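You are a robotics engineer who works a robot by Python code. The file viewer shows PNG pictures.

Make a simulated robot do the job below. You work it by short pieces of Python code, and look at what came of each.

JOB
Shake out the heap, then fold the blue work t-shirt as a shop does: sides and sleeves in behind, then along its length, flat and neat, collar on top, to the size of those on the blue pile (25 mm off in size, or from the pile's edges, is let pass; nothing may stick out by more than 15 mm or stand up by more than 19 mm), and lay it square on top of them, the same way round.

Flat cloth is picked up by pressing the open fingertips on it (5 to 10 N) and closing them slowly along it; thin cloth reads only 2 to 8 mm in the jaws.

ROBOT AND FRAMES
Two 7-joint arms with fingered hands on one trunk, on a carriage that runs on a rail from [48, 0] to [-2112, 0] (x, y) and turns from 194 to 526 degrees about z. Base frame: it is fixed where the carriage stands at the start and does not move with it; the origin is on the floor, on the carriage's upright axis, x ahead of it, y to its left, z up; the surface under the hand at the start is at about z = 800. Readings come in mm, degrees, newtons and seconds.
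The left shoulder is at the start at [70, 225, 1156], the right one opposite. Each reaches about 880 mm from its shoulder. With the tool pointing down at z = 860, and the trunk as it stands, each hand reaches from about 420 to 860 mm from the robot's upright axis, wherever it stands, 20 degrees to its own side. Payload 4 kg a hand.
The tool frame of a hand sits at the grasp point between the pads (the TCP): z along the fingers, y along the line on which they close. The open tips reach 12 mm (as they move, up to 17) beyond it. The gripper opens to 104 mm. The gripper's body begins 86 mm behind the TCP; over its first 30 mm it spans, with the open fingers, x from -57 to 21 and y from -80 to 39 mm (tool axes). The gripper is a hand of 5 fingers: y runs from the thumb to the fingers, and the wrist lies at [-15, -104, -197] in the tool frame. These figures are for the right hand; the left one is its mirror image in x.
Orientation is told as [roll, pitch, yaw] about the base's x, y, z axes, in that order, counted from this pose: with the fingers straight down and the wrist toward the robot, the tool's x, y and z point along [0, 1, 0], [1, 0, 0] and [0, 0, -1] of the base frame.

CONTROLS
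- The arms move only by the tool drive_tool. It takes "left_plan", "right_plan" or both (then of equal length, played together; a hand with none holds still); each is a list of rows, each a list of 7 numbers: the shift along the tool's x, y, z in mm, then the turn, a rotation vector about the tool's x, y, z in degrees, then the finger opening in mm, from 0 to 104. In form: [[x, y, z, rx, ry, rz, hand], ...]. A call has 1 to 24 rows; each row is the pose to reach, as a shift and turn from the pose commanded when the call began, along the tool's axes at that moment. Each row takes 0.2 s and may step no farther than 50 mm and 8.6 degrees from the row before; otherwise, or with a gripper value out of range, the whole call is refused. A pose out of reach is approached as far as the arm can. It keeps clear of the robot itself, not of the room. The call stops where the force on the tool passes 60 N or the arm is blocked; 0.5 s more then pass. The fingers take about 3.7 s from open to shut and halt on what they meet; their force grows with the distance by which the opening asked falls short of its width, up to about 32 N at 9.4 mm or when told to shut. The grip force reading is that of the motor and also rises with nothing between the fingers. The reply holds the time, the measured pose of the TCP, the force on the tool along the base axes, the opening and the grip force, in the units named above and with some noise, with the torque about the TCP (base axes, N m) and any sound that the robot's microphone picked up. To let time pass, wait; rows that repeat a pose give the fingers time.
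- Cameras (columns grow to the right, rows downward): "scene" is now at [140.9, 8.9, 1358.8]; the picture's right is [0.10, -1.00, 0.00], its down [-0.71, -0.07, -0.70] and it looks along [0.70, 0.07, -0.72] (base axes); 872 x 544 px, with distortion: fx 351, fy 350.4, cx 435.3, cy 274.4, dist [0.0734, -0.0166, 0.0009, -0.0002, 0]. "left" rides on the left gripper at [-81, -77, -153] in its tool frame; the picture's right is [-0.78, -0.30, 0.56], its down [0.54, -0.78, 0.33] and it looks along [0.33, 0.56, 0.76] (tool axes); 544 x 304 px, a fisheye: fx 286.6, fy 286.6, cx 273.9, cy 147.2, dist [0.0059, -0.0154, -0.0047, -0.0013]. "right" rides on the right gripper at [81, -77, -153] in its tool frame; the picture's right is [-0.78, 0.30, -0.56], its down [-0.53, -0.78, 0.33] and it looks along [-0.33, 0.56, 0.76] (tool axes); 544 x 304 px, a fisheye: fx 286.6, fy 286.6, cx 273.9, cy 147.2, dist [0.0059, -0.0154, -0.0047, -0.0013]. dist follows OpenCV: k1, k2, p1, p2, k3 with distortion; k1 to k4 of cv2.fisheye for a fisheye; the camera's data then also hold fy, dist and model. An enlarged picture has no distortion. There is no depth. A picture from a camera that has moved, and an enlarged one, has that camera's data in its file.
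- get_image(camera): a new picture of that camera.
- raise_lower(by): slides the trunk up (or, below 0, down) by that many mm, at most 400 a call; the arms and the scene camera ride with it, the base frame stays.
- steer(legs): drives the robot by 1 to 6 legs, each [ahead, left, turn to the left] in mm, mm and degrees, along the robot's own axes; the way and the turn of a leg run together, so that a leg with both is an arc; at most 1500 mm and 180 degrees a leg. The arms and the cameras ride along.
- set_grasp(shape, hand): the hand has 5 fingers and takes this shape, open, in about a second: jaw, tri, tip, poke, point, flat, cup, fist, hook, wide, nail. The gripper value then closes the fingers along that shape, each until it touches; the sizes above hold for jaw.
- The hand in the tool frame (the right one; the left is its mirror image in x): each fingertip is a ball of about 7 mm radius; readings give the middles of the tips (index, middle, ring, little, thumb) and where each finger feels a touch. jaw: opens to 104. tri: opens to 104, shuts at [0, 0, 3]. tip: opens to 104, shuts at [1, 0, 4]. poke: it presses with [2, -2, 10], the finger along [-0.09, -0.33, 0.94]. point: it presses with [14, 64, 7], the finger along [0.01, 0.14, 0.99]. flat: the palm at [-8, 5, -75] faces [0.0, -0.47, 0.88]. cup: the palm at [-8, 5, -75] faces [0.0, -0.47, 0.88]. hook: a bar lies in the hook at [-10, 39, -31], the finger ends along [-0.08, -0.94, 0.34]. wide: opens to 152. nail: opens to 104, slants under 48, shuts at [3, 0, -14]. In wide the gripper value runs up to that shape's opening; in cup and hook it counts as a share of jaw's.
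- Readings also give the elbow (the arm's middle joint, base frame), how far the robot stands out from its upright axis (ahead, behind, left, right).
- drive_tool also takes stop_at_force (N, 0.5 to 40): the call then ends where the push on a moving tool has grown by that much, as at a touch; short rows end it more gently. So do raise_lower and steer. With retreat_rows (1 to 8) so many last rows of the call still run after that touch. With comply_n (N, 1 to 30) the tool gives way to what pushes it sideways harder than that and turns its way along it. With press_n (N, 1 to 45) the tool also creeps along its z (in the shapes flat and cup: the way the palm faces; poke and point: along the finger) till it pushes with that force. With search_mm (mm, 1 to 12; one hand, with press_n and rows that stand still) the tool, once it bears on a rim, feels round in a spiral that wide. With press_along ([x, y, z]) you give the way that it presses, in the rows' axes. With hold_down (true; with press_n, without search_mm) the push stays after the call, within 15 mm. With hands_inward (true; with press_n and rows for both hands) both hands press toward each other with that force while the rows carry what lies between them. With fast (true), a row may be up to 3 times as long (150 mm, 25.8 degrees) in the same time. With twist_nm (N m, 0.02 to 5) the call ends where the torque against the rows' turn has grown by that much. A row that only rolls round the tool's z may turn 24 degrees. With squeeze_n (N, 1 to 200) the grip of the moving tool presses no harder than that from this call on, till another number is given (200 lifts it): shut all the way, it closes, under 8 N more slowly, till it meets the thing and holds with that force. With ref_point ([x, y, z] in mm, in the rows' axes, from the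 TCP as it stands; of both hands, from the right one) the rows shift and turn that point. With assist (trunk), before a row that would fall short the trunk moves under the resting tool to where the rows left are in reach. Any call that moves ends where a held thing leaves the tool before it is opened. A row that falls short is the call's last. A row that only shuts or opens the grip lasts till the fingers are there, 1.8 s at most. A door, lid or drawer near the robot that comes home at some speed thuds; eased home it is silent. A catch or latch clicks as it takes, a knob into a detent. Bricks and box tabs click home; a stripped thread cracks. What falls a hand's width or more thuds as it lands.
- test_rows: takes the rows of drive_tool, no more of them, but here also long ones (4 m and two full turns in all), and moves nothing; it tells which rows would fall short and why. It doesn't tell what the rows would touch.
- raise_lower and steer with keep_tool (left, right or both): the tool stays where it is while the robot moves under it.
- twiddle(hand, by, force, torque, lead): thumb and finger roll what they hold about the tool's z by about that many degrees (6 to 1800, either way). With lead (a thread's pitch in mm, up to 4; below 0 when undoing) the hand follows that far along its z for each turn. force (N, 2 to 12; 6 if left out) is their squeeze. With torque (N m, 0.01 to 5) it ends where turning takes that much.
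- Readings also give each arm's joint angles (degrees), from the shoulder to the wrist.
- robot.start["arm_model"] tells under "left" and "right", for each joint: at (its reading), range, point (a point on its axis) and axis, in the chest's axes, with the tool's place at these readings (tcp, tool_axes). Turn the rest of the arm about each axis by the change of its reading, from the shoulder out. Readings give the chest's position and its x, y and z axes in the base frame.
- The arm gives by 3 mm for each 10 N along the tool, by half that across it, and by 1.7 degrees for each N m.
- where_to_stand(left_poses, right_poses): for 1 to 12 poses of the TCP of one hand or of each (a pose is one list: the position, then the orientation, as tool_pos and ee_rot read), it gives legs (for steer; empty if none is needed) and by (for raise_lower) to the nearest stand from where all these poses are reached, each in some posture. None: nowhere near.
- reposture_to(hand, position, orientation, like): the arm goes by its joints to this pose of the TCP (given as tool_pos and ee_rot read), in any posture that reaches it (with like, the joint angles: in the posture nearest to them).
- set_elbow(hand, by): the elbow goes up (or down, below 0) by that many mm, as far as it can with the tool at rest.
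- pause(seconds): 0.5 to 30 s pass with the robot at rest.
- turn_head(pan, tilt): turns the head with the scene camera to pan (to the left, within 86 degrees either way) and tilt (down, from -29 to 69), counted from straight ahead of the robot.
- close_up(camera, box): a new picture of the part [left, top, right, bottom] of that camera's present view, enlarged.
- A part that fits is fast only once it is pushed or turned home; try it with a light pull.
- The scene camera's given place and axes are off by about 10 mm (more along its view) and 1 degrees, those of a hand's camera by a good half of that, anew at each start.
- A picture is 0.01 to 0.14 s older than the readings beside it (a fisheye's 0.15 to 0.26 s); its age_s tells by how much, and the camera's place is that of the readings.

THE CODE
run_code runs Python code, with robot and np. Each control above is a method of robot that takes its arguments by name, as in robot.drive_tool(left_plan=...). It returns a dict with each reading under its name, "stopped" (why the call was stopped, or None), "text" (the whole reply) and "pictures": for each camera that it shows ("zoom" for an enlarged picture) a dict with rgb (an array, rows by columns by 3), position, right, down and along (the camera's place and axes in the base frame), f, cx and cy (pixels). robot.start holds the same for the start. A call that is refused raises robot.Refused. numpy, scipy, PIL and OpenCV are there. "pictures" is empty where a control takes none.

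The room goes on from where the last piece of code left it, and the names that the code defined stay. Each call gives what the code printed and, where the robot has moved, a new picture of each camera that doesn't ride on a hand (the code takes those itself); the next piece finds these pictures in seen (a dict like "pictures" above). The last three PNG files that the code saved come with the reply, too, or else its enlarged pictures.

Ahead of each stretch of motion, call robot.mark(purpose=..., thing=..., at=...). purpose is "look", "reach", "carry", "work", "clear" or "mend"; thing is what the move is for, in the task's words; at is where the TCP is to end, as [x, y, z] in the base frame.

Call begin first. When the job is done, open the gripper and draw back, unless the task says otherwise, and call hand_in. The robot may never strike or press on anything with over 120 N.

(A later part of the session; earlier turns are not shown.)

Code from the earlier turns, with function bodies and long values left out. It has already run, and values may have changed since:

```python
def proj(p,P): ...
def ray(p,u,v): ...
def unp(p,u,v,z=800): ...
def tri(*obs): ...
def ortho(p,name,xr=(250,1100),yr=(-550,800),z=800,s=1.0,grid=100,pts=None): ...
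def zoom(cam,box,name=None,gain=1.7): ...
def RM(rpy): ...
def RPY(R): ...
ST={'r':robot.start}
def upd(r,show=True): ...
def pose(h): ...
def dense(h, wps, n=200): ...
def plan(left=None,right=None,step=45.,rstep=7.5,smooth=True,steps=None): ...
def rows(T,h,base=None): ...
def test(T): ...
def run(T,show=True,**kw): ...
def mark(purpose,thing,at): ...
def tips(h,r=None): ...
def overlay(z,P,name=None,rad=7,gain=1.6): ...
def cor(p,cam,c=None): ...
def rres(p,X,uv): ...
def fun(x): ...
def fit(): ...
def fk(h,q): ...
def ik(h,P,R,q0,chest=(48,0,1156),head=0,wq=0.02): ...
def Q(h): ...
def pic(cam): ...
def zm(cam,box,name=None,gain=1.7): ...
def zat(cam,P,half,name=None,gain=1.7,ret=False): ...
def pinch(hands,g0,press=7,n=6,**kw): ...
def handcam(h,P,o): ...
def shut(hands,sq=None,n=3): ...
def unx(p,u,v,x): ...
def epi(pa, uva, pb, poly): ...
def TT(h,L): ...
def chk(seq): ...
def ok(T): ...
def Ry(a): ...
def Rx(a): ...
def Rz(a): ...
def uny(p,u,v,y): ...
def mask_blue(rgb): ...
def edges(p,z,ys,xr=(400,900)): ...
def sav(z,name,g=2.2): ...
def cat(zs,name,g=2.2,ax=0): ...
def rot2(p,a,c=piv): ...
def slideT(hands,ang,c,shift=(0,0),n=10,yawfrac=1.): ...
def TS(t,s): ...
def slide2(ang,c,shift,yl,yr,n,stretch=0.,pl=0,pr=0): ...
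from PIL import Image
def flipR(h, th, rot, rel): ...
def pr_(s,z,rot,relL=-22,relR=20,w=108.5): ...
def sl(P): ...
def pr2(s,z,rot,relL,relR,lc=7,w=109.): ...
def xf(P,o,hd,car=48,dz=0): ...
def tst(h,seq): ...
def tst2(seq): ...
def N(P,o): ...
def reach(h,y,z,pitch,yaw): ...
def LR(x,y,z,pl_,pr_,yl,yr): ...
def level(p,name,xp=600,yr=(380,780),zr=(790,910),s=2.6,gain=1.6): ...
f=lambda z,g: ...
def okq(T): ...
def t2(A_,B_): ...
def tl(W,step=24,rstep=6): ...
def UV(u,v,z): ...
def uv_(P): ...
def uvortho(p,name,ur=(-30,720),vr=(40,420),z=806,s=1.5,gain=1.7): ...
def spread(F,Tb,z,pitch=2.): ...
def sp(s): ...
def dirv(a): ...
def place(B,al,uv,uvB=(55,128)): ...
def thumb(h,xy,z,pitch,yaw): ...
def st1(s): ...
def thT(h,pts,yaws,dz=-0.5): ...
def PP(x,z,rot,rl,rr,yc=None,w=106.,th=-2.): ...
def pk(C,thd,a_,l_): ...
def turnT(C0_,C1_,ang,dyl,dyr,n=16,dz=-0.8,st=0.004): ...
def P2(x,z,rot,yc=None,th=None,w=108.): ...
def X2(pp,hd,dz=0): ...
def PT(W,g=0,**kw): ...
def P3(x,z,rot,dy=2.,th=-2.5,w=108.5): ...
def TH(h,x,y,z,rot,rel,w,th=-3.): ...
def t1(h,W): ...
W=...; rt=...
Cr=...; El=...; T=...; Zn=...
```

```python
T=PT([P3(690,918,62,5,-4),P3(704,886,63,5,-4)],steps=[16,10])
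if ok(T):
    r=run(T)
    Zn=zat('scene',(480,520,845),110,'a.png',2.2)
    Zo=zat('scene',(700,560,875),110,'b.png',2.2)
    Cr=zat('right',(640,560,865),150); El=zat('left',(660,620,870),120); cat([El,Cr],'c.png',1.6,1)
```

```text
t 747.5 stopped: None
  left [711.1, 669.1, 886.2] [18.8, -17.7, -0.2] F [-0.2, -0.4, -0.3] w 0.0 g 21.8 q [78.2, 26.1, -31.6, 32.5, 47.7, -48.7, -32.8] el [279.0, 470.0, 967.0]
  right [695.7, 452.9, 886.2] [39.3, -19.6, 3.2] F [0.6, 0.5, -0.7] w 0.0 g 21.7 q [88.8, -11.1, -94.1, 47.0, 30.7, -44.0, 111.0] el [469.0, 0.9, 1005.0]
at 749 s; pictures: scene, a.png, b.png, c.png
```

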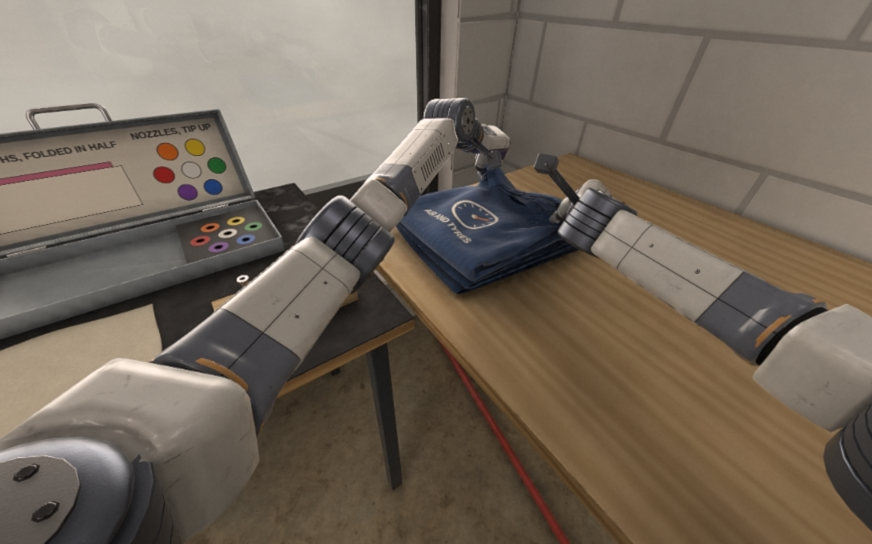

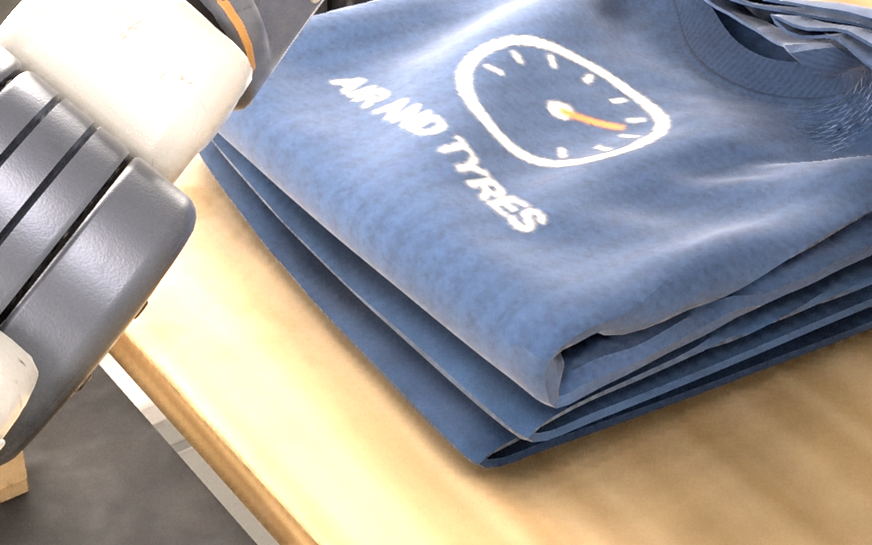

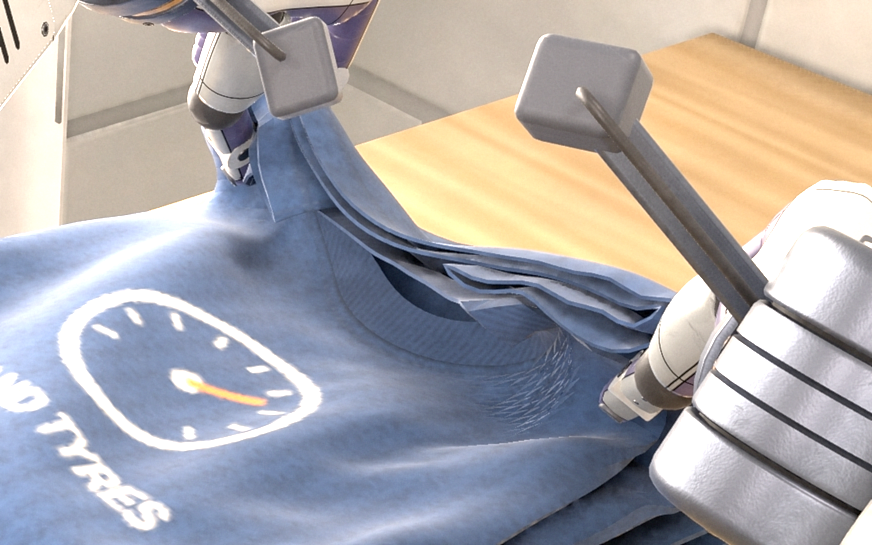

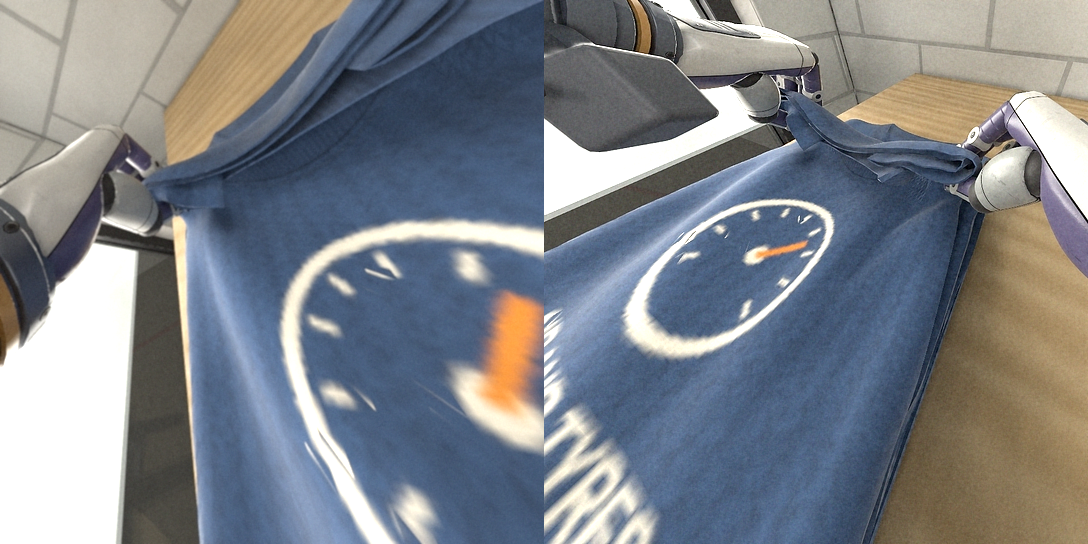

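```python
for uv in [(555,408),(400,290),(220,135)]: print('fold',unp(Zn,*uv,845).round())
print(tips('left')[4].round(),tips('right')[4].round())
LW=[TH('left',702,667,877,62,20,22),TH('left',722,664,874,54,22,26),TH('left',752,660,873,43,25,26),TH('left',786,655,872,32,28,26)]
RW=[TH('right',687,453,877,62,42,22),TH('right',706,455,874,57,43,26),TH('right',734,456,873,51,44,26),TH('right',762,456,872,44,44,26)]
T=plan(left=LW,right=RW,steps=[2.6,11,12,12],rstep=5,smooth=False)
if ok(T):
    mark('clear','blue work t-shirt (let go and lay the collar end flat)',RW[-1][0])
    r=run(T)
    Zo=zat('scene',(740,560,865),110,'b.png',2.2)
    Cr=zat('right',(740,560,865),130); El=zat('left',(750,600,865),110); cat([El,Cr],'c.png',1.6,1)
```

```text
fold [466. 429. 845.]
fold [461. 518. 845.]
fold [461. 658. 845.]
[697. 669. 880.] [683. 454. 879.]
right hand would fall short: row 12 (row 12: the arm would meet the robot's body; short by 7.0 mm and 2.0 degrees; the last pose is in reach with the trunk moved by -50.0 mm; with assist the robot looks for a place from which the rows are in reach)
at 752 s; pictures: scene
```

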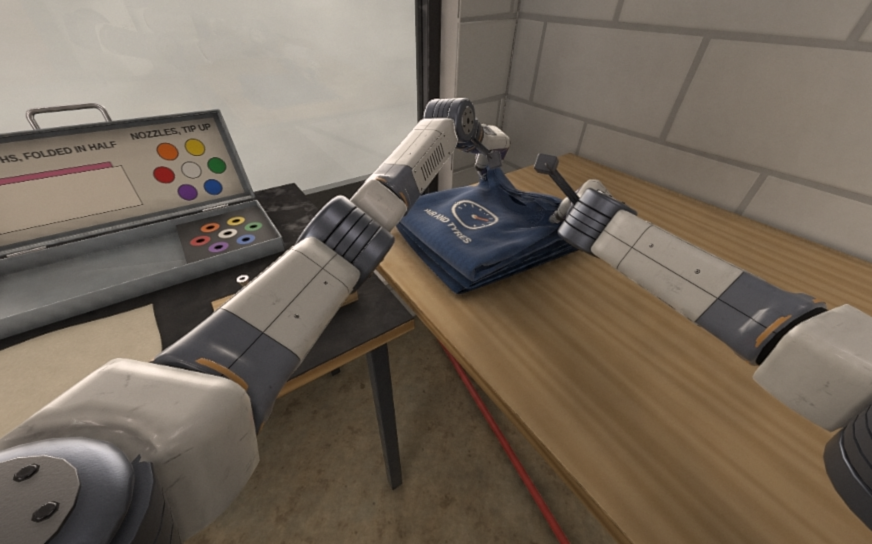

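```python
T=None
for xe,ye,rot,rel in [(760,450,44,46),(756,452,44,46),(752,452,45,45),(748,452,46,44)]:
    RW=[TH('right',687,453,877,62,42,22),TH('right',706,454,874,57,43,26),TH('right',732,454,873,51,44,26),TH('right',xe,ye,872,rot,rel,26)]
    T_=plan(left=LW,right=RW,steps=[2.6,11,12,12],rstep=5,smooth=False)
    if ok(T_): T=T_; print(xe,ye,rot,rel); break
if T:
    mark('clear','blue work t-shirt (let go and lay the collar end flat)',RW[-1][0])
    r=run(T)
    Zo=zat('scene',(740,560,865),110,'b.png',2.2)
    Cr=zat('right',(740,560,865),130); El=zat('left',(750,600,865),110); cat([El,Cr],'c.png',1.6,1)
```

```text
760 450 44 46
t 758.4 stopped: None
  left [798.3, 655.5, 889.5] [22.1, -49.0, 4.0] F [0.1, 0.1, 0.0] w 26.6 g 0.3 q [74.8, 12.4, 0.1, 16.5, 73.7, -10.4, -84.9] el [319.0, 413.0, 945.0]
  right [775.9, 450.3, 886.9] [39.5, -38.5, 6.4] F [0.2, 0.6, -0.5] w 24.9 g 0.0 q [83.2, -18.1, -95.1, 21.3, -0.9, -21.8, 123.9] el [441.0, 33.0, 973.0]
at 758 s; pictures: scene, b.png, c.png
```

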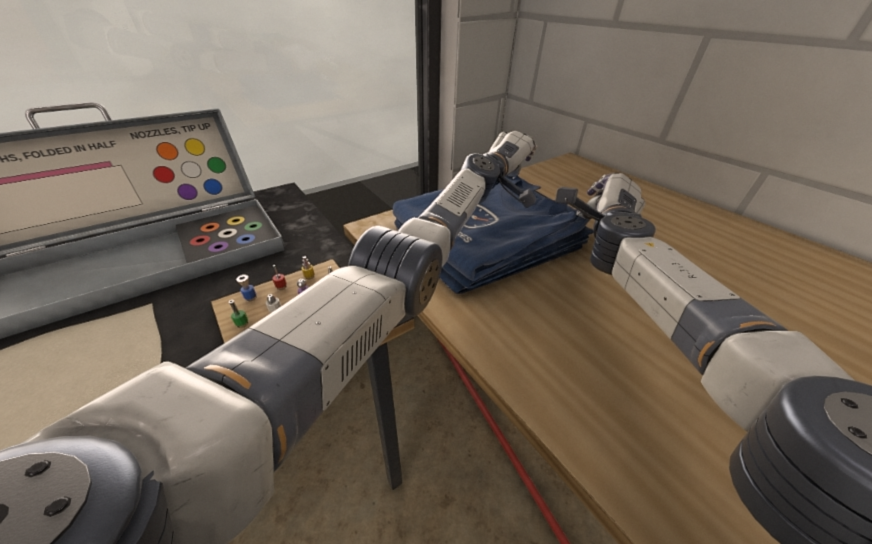

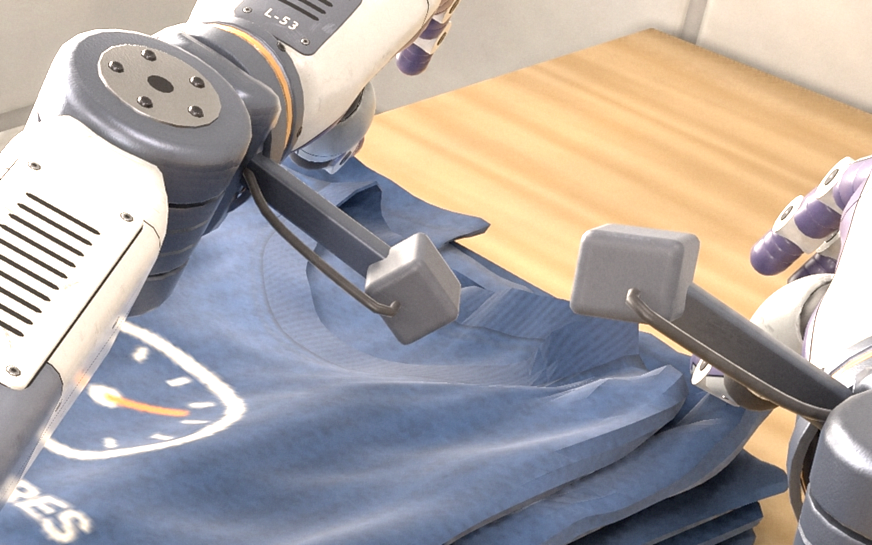

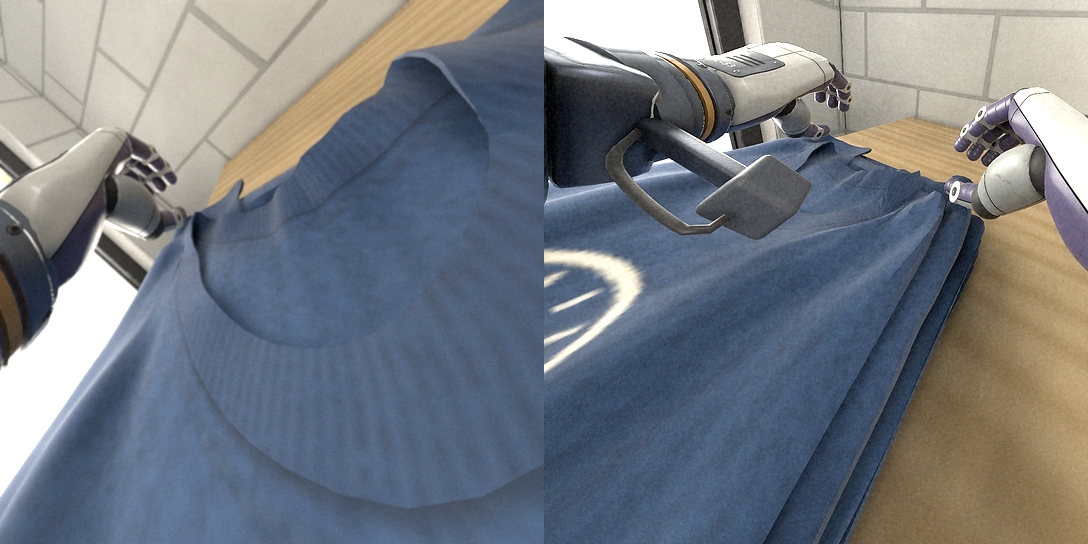

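```python
mark('clear','blue work t-shirt',(740,330,1030))
r=upd(robot.raise_lower(by=150),False); print(r['chest position'],r['stopped'])
T=plan(left=[((660,730,1050),(0,-25,5),40)],right=[((740,340,1030),(0,-25,55),40)],step=30,rstep=6)
if ok(T): run(T)
Zt=zat('scene',(630,560,850),175,'a.png',2.2)
ortho(Zt,'o.png',xr=(420,860),yr=(380,760),z=856,s=2.2,grid=50)
pl=pic('left'); prr=pic('right'); Image.fromarray(np.clip(np.vstack([pl['rgb'],prr['rgb']])*1.6,0,255).astype(np.uint8)).resize((979,1094),Image.LANCZOS).save('h.png')
```

```text
[45.5, 0.4, 1162.9] None
left hand would fall short: row 8 (row 8: the arm is stretched; short by 6.0 mm and 1.0 degrees; no clear posture reaches the last pose from here; it does with the tool turned by [27.0, 2.0, 13.0] degrees about the base axes; with assist the robot looks for a
at 761 s; pictures: scene, a.png, o.png, h.png
```

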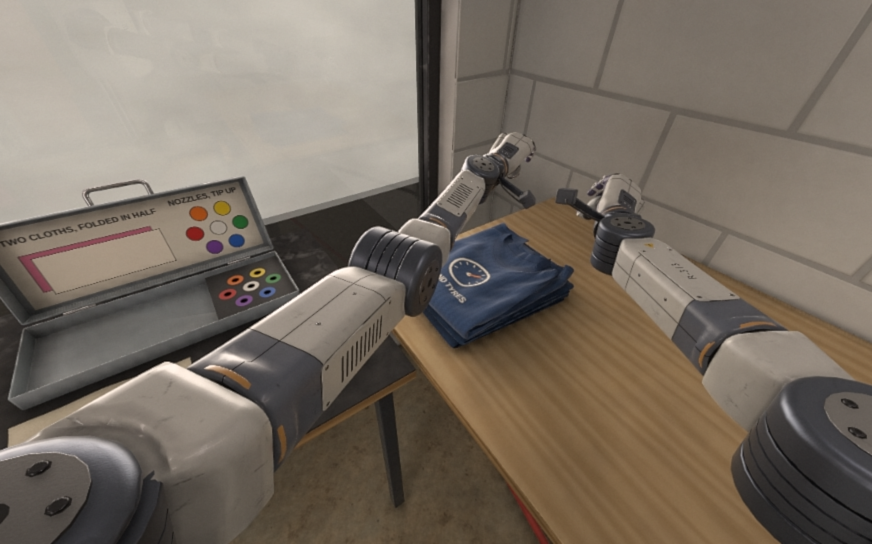

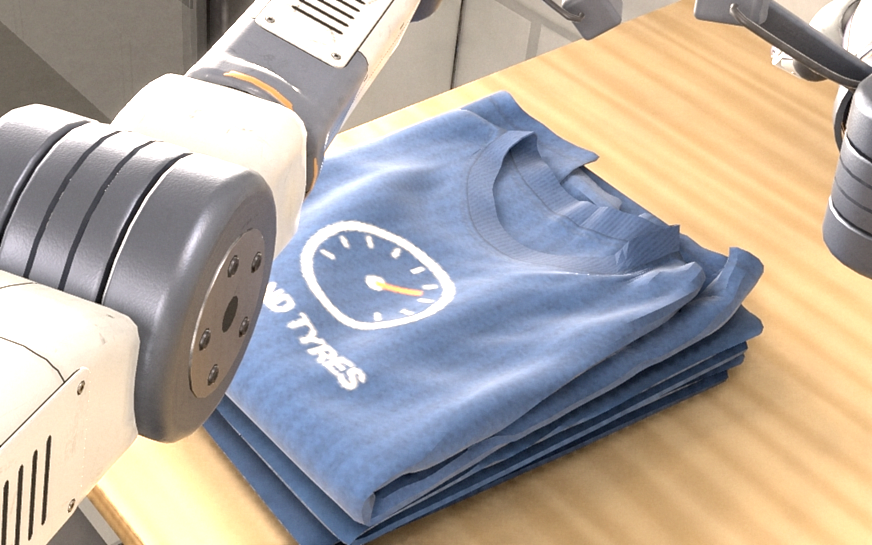

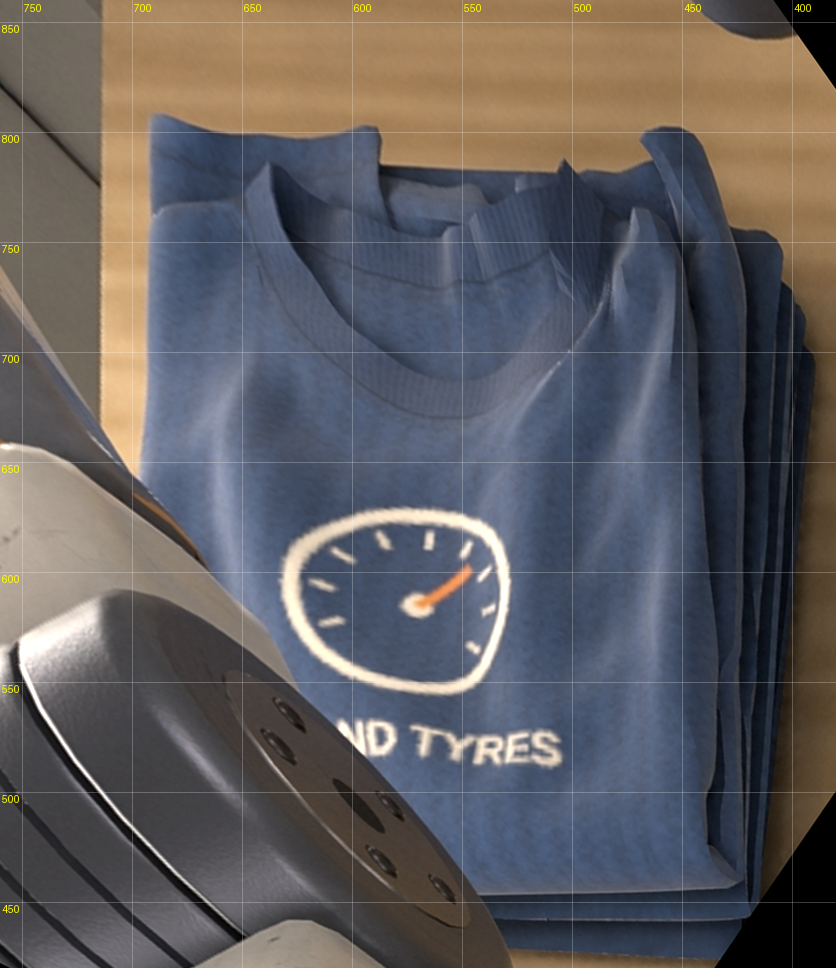

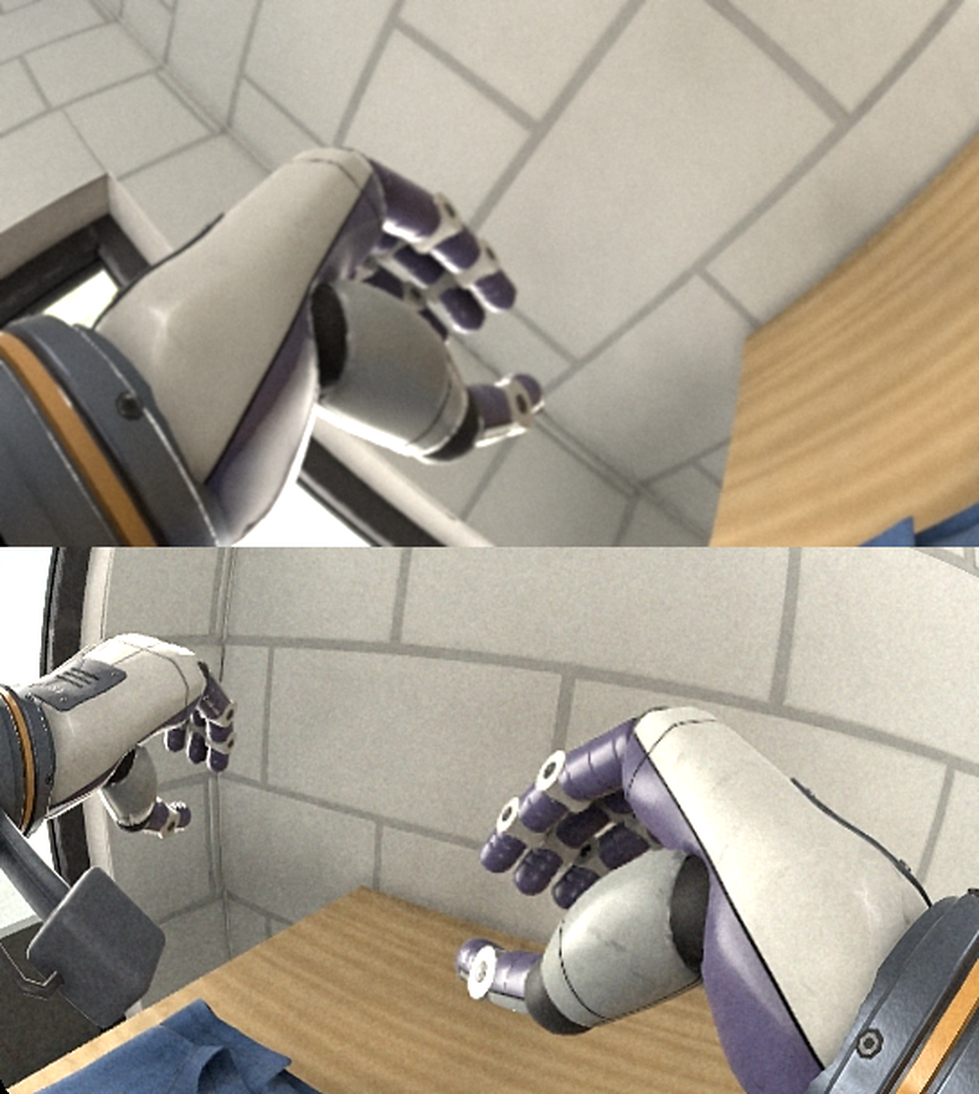

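```python
for nm,a_,b_ in [('R tip',(638,325),(680,226)),('L flap corner',(489,226),(598,156)),('L tip',(378,183),(533,132)),('R shoulder',(680,368),(700,264)),('hub',(103,396),(375,283)),('back collar mid',(497,291),(597,206)),('pile FR',(787,482),(763,328))]:
    X,e=tri((Zo,*a_),(Zt,*b_)); print(nm,X.round(),e)
Zf=zat('scene',(770,560,860),95,'a.png',2.2)
Zr=zat('scene',(620,430,850),110,'b.png',2.2)
```

```text
R tip [794. 506. 850.] [0.2, 0.2]
L flap corner [808. 594. 851.] [0.2, 0.2]
L tip [774. 627. 866.] [0.6, 0.6]
R shoulder [756. 461. 866.] [0.2, 0.2]
hub [580. 565. 862.] [0.3, 0.3]
back collar mid [755. 545. 859.] [1.1, 1.1]
pile FR [776. 420. 833.] [0.5, 0.5]
at 761 s; pictures: a.png, b.png
```

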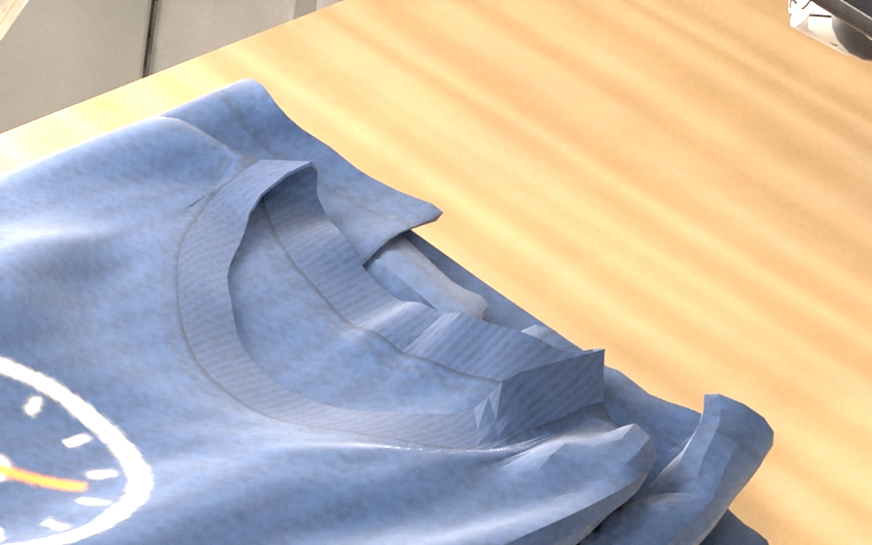

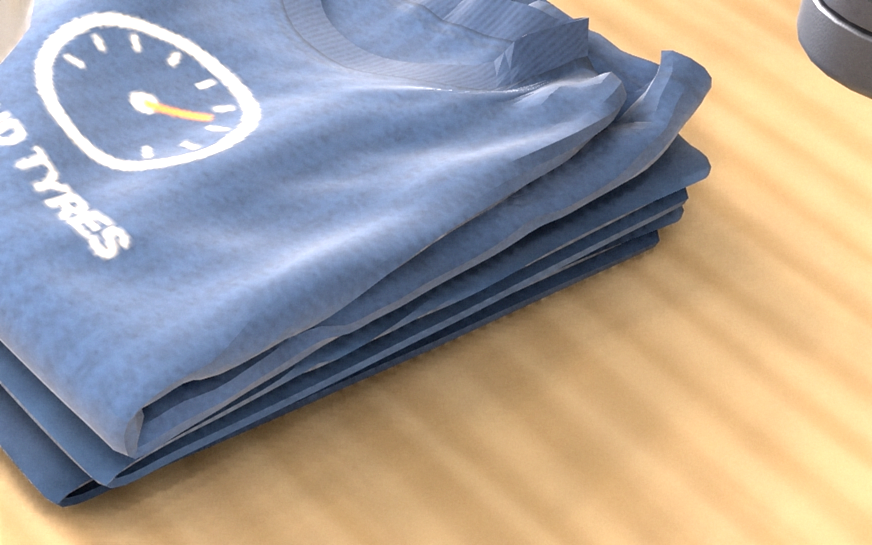

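```python
def TB(h,x,y,z,pitch,yaw,w,roll=0):
    R=RM((roll,pitch,yaw)); return (np.array([x,y,z],float)-R@np.array([0,-8.5-w/2,3.]),R,w)
print(pose('left')[0],pose('right')[0],ST['r']['chest position'])
for dz in (160,190):
  for p,yw,w in [(-30,28,20),(-34,28,20),(-38,28,20),(-34,28,34)]:
    print(dz,'L',p,yw,w,t1('left',[TB('left',741,666,878+dz,p,yw,w),TB('left',741,666,857+dz,p,yw,w),TB('left',780,666,857+dz,p,yw,w)])[:100])
  for p,yw,w in [(-30,47,20),(-34,47,20),(-38,47,20),(-34,54,20)]:
    print(dz,'R',p,yw,w,t1('right',[TB('right',733,470,878+dz,p,yw,w),TB('right',733,470,857+dz,p,yw,w),TB('right',768,445,857+dz,p,yw,w)])[:100])
```

```text
[ 798.7  655.1 1038. ] [ 776.3  450.  1036. ] [45.5, 0.4, 1162.9]
160 L -30 28 20 left hand would fall short: row 9, 10 (row 9: the arm is stretched; short by 15.0 mm and 0.0 degrees
160 L -34 28 20 left hand would fall short: row 8, 9 (row 8: joint 4 at its end (1 is at the shoulder); short by 6.0
160 L -38 28 20 left hand would fall short: row 9 (row 9: the arm is stretched; short by 10.0 mm and 0.0 degrees; no
160 L -34 28 34 left hand would fall short: row 8, 9 (row 8: the arm is stretched; short by 12.0 mm and 0.0 degrees;
160 R -30 47 20 right hand would fall short: row 3, 4, 5, 6, 7, 8, 9, 10, 11, 12, 13 (row 3: the arm would meet the 
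160 R -34 47 20 right hand would fall short: row 4, 5, 6, 7, 8, 9, 10, 11, 12 (row 4: the arm would meet the robot's
160 R -38 47 20 right hand would fall short: row 5, 6, 7, 8, 9, 10, 11, 12 (row 5: the arm would meet the robot's bo
160 R -34 54 20 right hand would fall short: row 4, 5, 6, 7, 8, 9, 10, 11, 12, 13 (row 4: the arm would meet the rob
190 L -30 28 20 left hand would fall short: row 9, 10 (row 9: the arm is stretched; short by 15.0 mm and 0.0 degrees
190 L -34 28 20 left hand would fall short: row 9, 10 (row 9: joint 4 at its end (1 is at the shoulder); short by 5.
190 L -38 28 20 left hand would fall short: row 10 (row 10: the arm is stretched; short by 9.0 mm and 0.0 degrees; n
190 L -34 28 34 left hand would fall short: row 9, 10 (row 9: joint 4 at its end (1 is at the shoulder); short by 12
190 R -30 47 20 right hand would fall short: row 4, 5, 6, 7, 8, 9, 10, 11, 12, 13 (row 4: the arm would meet the rob
190 R -34 47 20 right hand would fall short: row 4, 5, 6, 7, 8, 9, 10, 11, 12 (row 4: the arm would meet the robot's
190 R -38 47 20 right hand would fall short: row 5, 6, 7, 8, 9, 10, 11, 12 (row 5: the arm would meet the robot's bo
190 R -34 54 20 right hand would fall short: row 5, 6, 7, 8, 9, 10, 11, 12, 13 (row 5: the arm would meet the robot'
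at 761 s; pictures: scene
```

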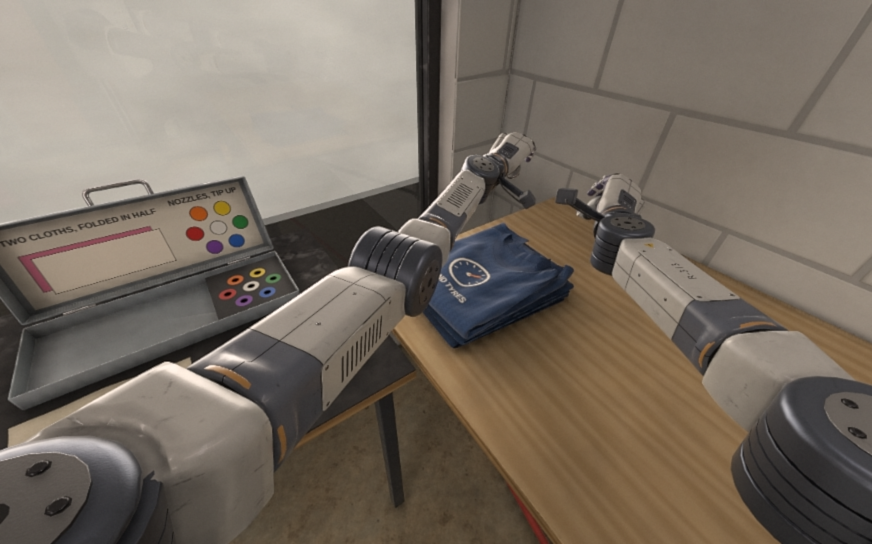

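```python
cx,cy,ch_=ST['r']['robot x, y, heading']; Cn=np.array([cx,0,0.])
def tx(h,W,hd,dz):
    L=[xf(w[0],w[1],hd,47,dz)+(w[2],) for w in W]
    t=robot.test_rows(**{h+'_plan':rows(L,h)})['text'].split('\n')[0]
    return 'ok' if 'every row' in t else t[t.find('('):][:70]
dz=-165
for hd in (19.3,21,23):
    for rot,rel,w in [(38,26,20),(33,28,20),(38,30,14)]:
        print(hd,'L',rot,rel,w,tx('left',[TH('left',738,660,880,rot,rel,w),TH('left',738,660,857,rot,rel,w),TH('left',757,660,857,rot,rel,w),TH('left',776,660,857,rot,rel,w)],hd,dz))
    for rot,rel,w in [(50,44,20),(50,50,20),(56,52,20)]:
        print(hd,'R',rot,rel,w,tx('right',[TH('right',731,468,880,rot,rel,w),TH('right',731,468,857,rot,rel,w),TH('right',748,456,857,rot,rel,w),TH('right',766,444,857,rot,rel,w)],hd,dz))
```

```text
19.3 L 38 26 20 ok
19.3 L 33 28 20 ok
19.3 L 38 30 14 ok
19.3 R 50 44 20 ok
19.3 R 50 50 20 ok
19.3 R 56 52 20 ok
21 L 38 26 20 ok
21 L 33 28 20 ok
21 L 38 30 14 ok
21 R 50 44 20 ok
21 R 50 50 20 ok
21 R 56 52 20 ok
23 L 38 26 20 (row 4: the arm is stretched; short by 10.0 mm and 0.0 degrees; no cle
23 L 33 28 20 (row 4: the arm is stretched; short by 6.0 mm and 0.0 degrees; the las
23 L 38 30 14 (row 4: the arm is stretched; short by 5.0 mm and 0.0 degrees; the las
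23 R 50 44 20 ok
23 R 50 50 20 ok
23 R 56 52 20 ok
at 761 s; pictures: scene
```

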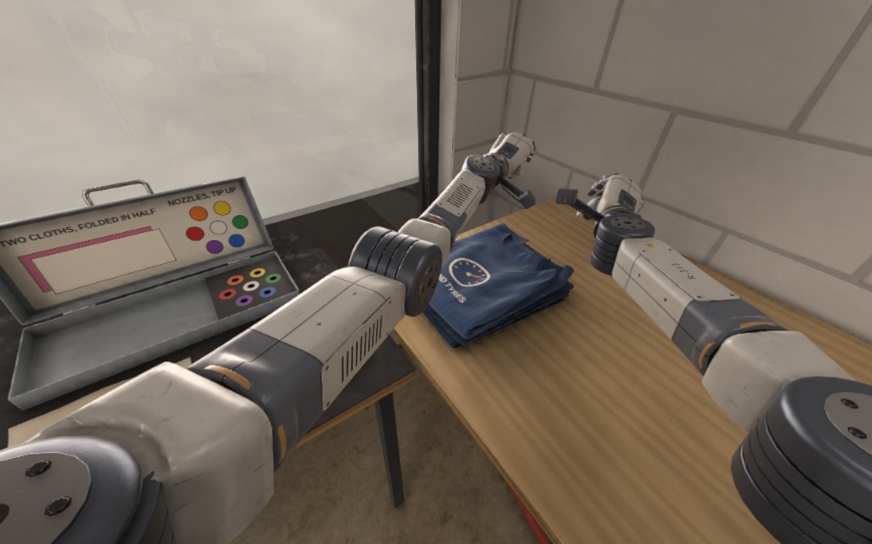

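```python
def fz(R,w,h):
    s=1 if h=='right' else -1
    th_=np.array([0,-8.5-w/2,3.]); F=np.array([[6*s,7+w/2,4],[-11*s,7+w/2,4],[-28*s,8+w/2,0],[-43*s,9+w/2,-12]])
    return ((F-th_)@R.T)[:,2].round()
for hd in (19.3,21):
    for o,w in [((25,-36,25),30),((30,-34,20),32),((34,-33,15),36),((38,-33,8),40)]:
        W=[TB('right',x,y,z,o[1],o[2],w,o[0]) for x,y,z in [(731,468,880),(731,468,857),(748,456,857),(765,444,857)]]
        print(hd,'R',o,w,fz(W[0][1],w,'right'),tx('right',W,hd,dz))
    for o,w in [((20,-36,10),16),((20,-39,10),16),((12,-38,18),14),((22,-42,6),18)]:
        W=[TB('left',x,y,z,o[1],o[2],w,o[0]) for x,y,z in [(738,661,880),(738,661,857),(757,661,857),(775,661,857)]]
        print(hd,'L',o,w,fz(W[0][1],w,'left'),tx('left',W,hd,dz))
```

```text
19.3 R (25, -36, 25) 30 [28. 22. 20. 24.] (row 2: the arm would meet the robot's body; short by 22.0 mm and 0.0 
19.3 R (30, -34, 20) 32 [28. 21. 18. 21.] (row 2: the arm would meet the robot's body; short by 21.0 mm and 0.0 
19.3 R (34, -33, 15) 36 [30. 22. 18. 19.] (row 2: the arm would meet the robot's body; short by 16.0 mm and 0.0 
19.3 R (38, -33, 8) 40 [33. 24. 18. 19.] (row 4: the arm would meet the robot's body; short by 21.0 mm and 0.0 
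19.3 L (20, -36, 10) 16 [16. 21. 29. 43.] ok
19.3 L (20, -39, 10) 16 [17. 22. 30. 43.] ok
19.3 L (12, -38, 18) 14 [16. 19. 26. 38.] ok
19.3 L (22, -42, 6) 18 [20. 25. 33. 46.] ok
21 R (25, -36, 25) 30 [28. 22. 20. 24.] ok
21 R (30, -34, 20) 32 [28. 21. 18. 21.] ok
21 R (34, -33, 15) 36 [30. 22. 18. 19.] ok
21 R (38, -33, 8) 40 [33. 24. 18. 19.] ok
21 L (20, -36, 10) 16 [16. 21. 29. 43.] (row 4: joint 4 at its end (1 is at the shoulder); short by 7.0 mm and
21 L (20, -39, 10) 16 [17. 22. 30. 43.] ok
21 L (12, -38, 18) 14 [16. 19. 26. 38.] (row 4: the arm is stretched; short by 5.0 mm and 0.0 degrees; no clea
21 L (22, -42, 6) 18 [20. 25. 33. 46.] ok
at 761 s; pictures: scene
```

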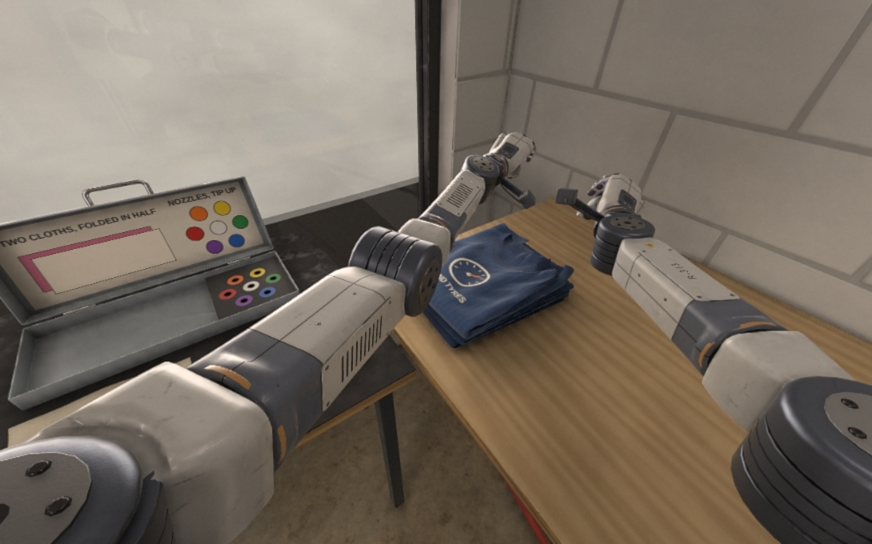

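```python
oL=(21,-41,8); wL=18.; oR=(25,-36,25); wR=30.
def TL(x,y,z): return TB('left',x,y,z,oL[1],oL[2],wL,oL[0])
def TR(x,y,z): return TB('right',x,y,z,oR[1],oR[2],wR,oR[0])
mark('mend','blue work t-shirt (draw the collar leaf over the hem)',TR(765,444,857)[0])
r=upd(robot.steer(legs=[[0,0,1.7]]),False); print(r['robot x, y, heading'])
T=plan(left=[TL(738,662,878+162)],right=[TR(731,468,878+162)],step=20,rstep=6)
if ok(T):
    run(T,False)
    r=upd(robot.raise_lower(by=-160),False); print(r['chest position'],tips('left')[4].round(),tips('right')[4].round())
    print(ok(plan(left=[TL(738,662,857),TL(774,662,857)],right=[TR(731,468,857),TR(765,444,857)],step=8,smooth=False)))
    Cr=zat('right',(745,480,865),70); El=zat('left',(750,650,865),70); cat([El,Cr],'c.png',1.6,1)
    Zo=zat('scene',(740,560,865),110,'b.png',2.2)
```

```text
[44.7, 0.9, 21.2]
[44.8, 0.1, 1002.8] [739. 662. 881.] [731. 468. 882.]
True
at 767 s; pictures: scene, c.png, b.png
```

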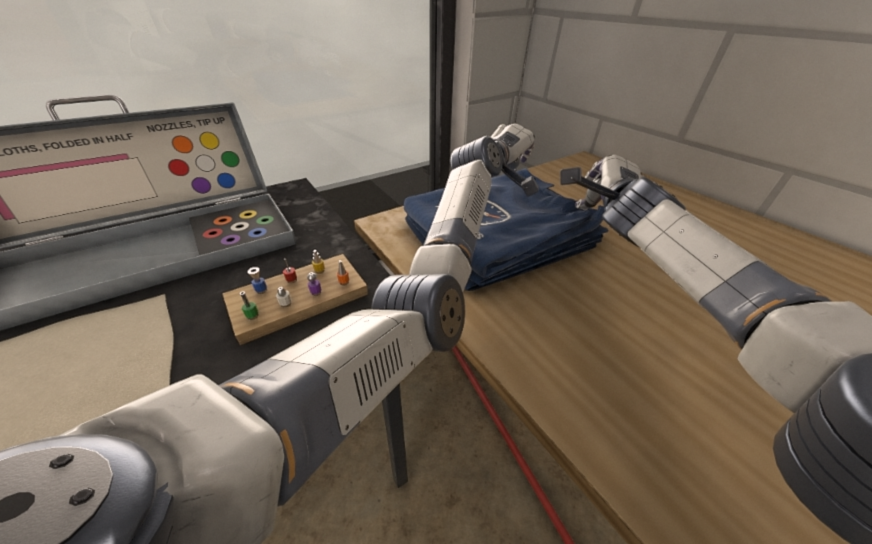

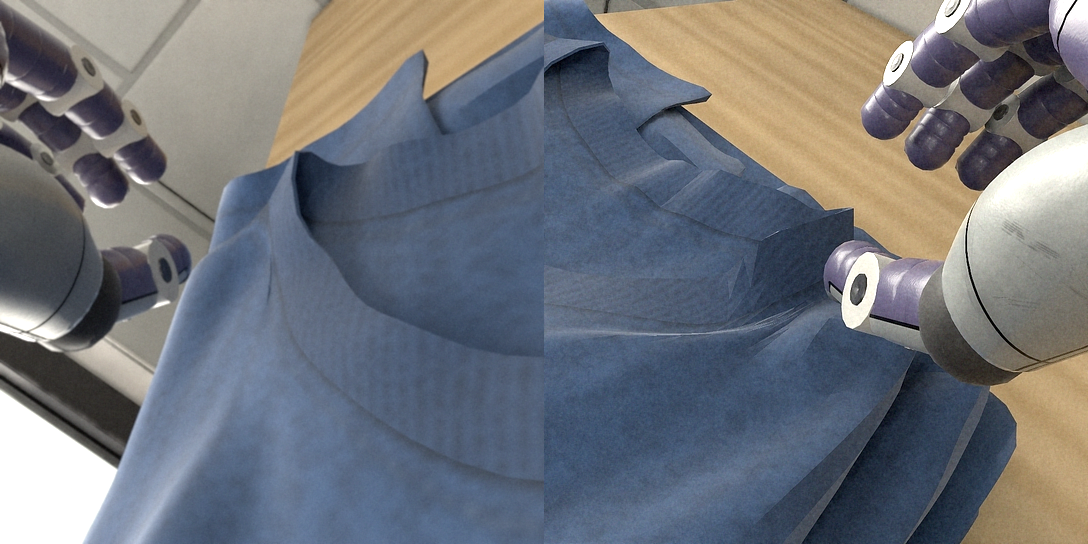

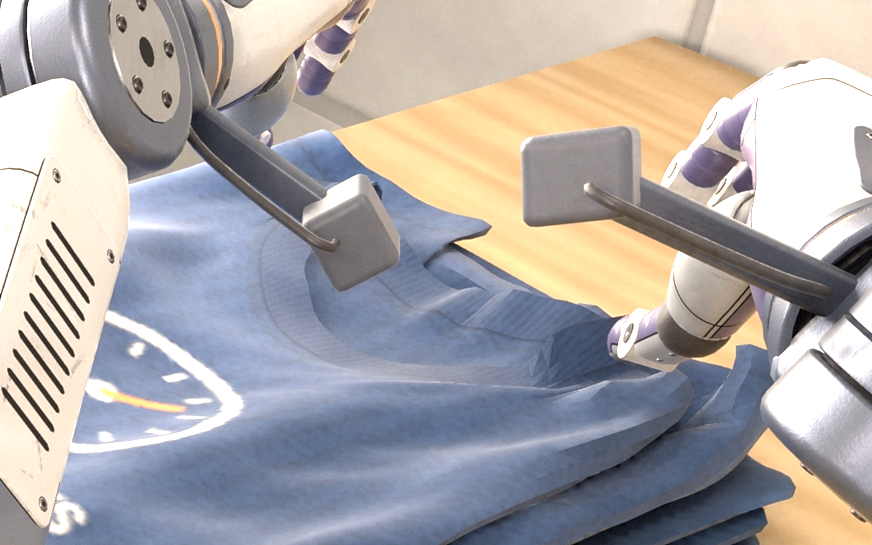

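```python
r=ST['r']; ch=np.array(r['chest position'],float); hd=r['robot x, y, heading'][2]
for h in ('left','right'):
    print(h,Q(h),r[h+'_elbow'],(fk(h,Q(h))[2]@Rz(hd).T+ch).round()[3:].tolist())
chk([(ch,hd,TL(738,662,857)[:2],TR(731,468,857)[:2]),(ch,hd,TL(774,662,857)[:2],TR(765,444,857)[:2])])
```

```text
left [ 67.5   4.2  23.4  42.6  10.7 -31.3 -46.5] [316.0, 381.0, 890.0] [[315.0, 381.0, 890.0], [398.0, 444.0, 903.0], [554.0, 580.0, 969.0], [604.0, 602.0, 959.0]]
right [ 88.4 -15.8 -95.   24.9  36.7 -19.   80.1] [451.0, 35.0, 992.0] [[451.0, 36.0, 992.0], [517.0, 117.0, 987.0], [619.0, 308.0, 975.0], [656.0, 347.0, 962.0]]
 l q[66, 4, 23, 41, 13, -29, -48] e0 el[312, 380, 882] wr[556, 578, 945] r q[86, -16, -95, 23, 32, -18, 84] e0 el[447, 39, 979] wr[620, 308, 951]
 l q[82, 9, 24, 7, 21, -11, -60] e1 el[319, 411, 972] wr[591, 577, 945] r q[86, -17, -94, 14, 53, -11, 61] e0 el[444, 43, 977] wr[654, 284, 951]
at 767 s; pictures: none, as the robot has not moved
```

```python
r=upd(robot.set_elbow(hand='left',by=90),False); print(r['left_elbow'],Q('left'))
T=plan(left=[TL(738,662,868)],right=[TR(731,468,868)],step=10,smooth=False)
if ok(T):
    run(T,False)
    d=pose('left')[1].T@np.array([0,0,-1.])+pose('right')[1].T@np.array([0,0,-1.]); d/=np.linalg.norm(d); print(d)
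    r=upd(robot.drive_tool(left_plan=[[0,0,0,0,0,0,wL]]*12,right_plan=[[0,0,0,0,0,0,wR]]*12,press_n=3.2,press_along=d.tolist())); print(tips('left').round(),tips('right').round())
    Cr=zat('right',(745,480,860),70); El=zat('left',(750,650,860),70); cat([El,Cr],'c.png',1.6,1)
```

```text
[357.0, 328.0, 983.0] [ 86.7  -8.7  89.8  42.7 -12.3 -30.9 -95. ]
[-0.31 -0.62  0.72]
t 773.0 stopped: None
  left [749.0, 660.9, 868.5] [21.0, -40.9, 8.1] F [0.2, 0.3, 2.3] w 15.4 g 0.1 q [84.0, -8.5, 88.7, 41.8, -8.3, -29.8, -97.1] el [355.0, 328.0, 967.0]
  right [746.0, 473.8, 868.6] [24.8, -36.2, 25.2] F [0.8, -0.1, 2.7] w 28.8 g 0.0 q [85.4, -16.8, -94.7, 22.9, 30.3, -17.3, 84.0] el [446.0, 39.0, 975.0]
[[765. 659. 875.]
 [759. 674. 880.]
 [751. 687. 887.]
 [741. 695. 900.]
 [738. 662. 856.]] [[760. 488. 881.]
 [770. 475. 874.]
 [779. 461. 872.]
 [787. 445. 878.]
 [731. 468. 854.]]
at 773 s; pictures: scene, c.png
```

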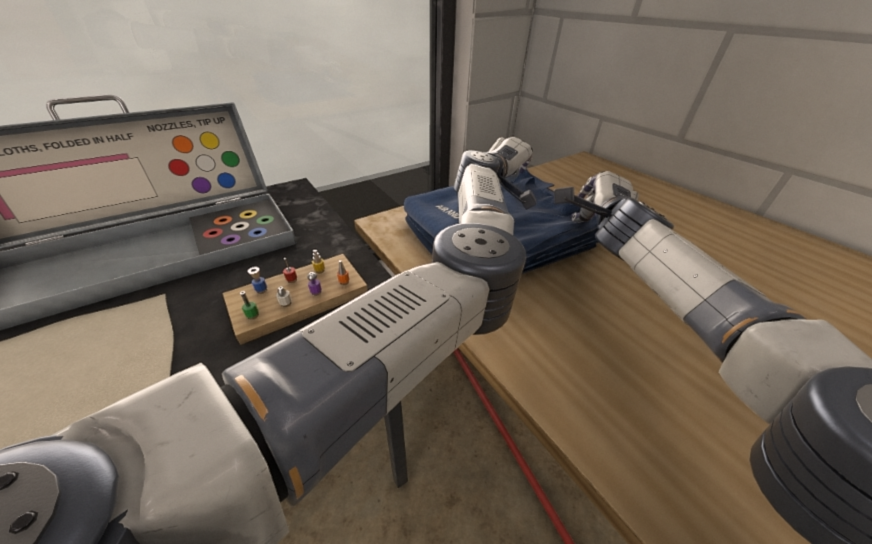

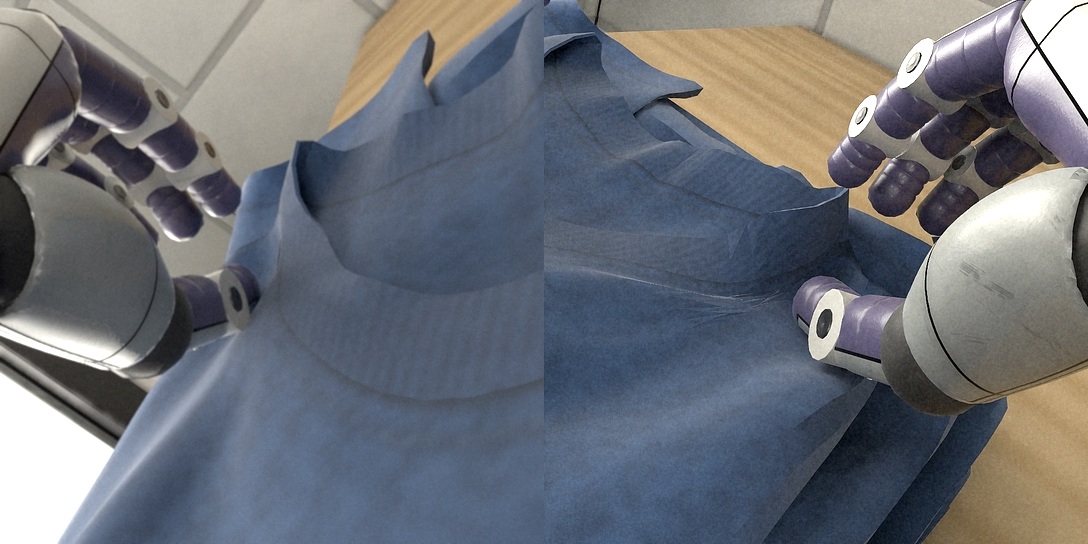

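```python
PL,RL=pose('left'); PR,RR=pose('right')
T=plan(left=[(PL+[18,0,-0.4],RL,wL)],right=[(PR+[17,-12,-0.4],RR,wR)],step=4,smooth=False)
if ok(T):
    r=run(T,press_n=3.0,press_along=d.tolist()); print(tips('left')[4].round(),tips('right')[4].round())
    Cr=zat('right',(765,540,860),110,'c.png',1.6); El=zat('left',(770,620,860),80,'d.png',1.6)
    Zo=zat('scene',(760,540,860),110,'b.png',2.2)
```

```text
t 774.8 stopped: None
  left [766.2, 661.2, 868.7] [21.0, -40.8, 8.1] F [-1.1, 0.1, 1.8] w 17.4 g 0.0 q [84.3, -4.4, 88.7, 31.7, -10.9, -23.9, -94.3] el [348.0, 351.0, 969.0]
  right [760.1, 464.1, 869.3] [25.1, -36.1, 25.2] F [-2.4, 2.5, 4.0] w 30.0 g 0.1 q [85.4, -16.8, -94.7, 19.6, 37.1, -14.3, 77.3] el [446.0, 39.0, 975.0]
[756. 660. 856.] [742. 459. 854.]
at 776 s; pictures: scene, c.png, d.png, b.png
```

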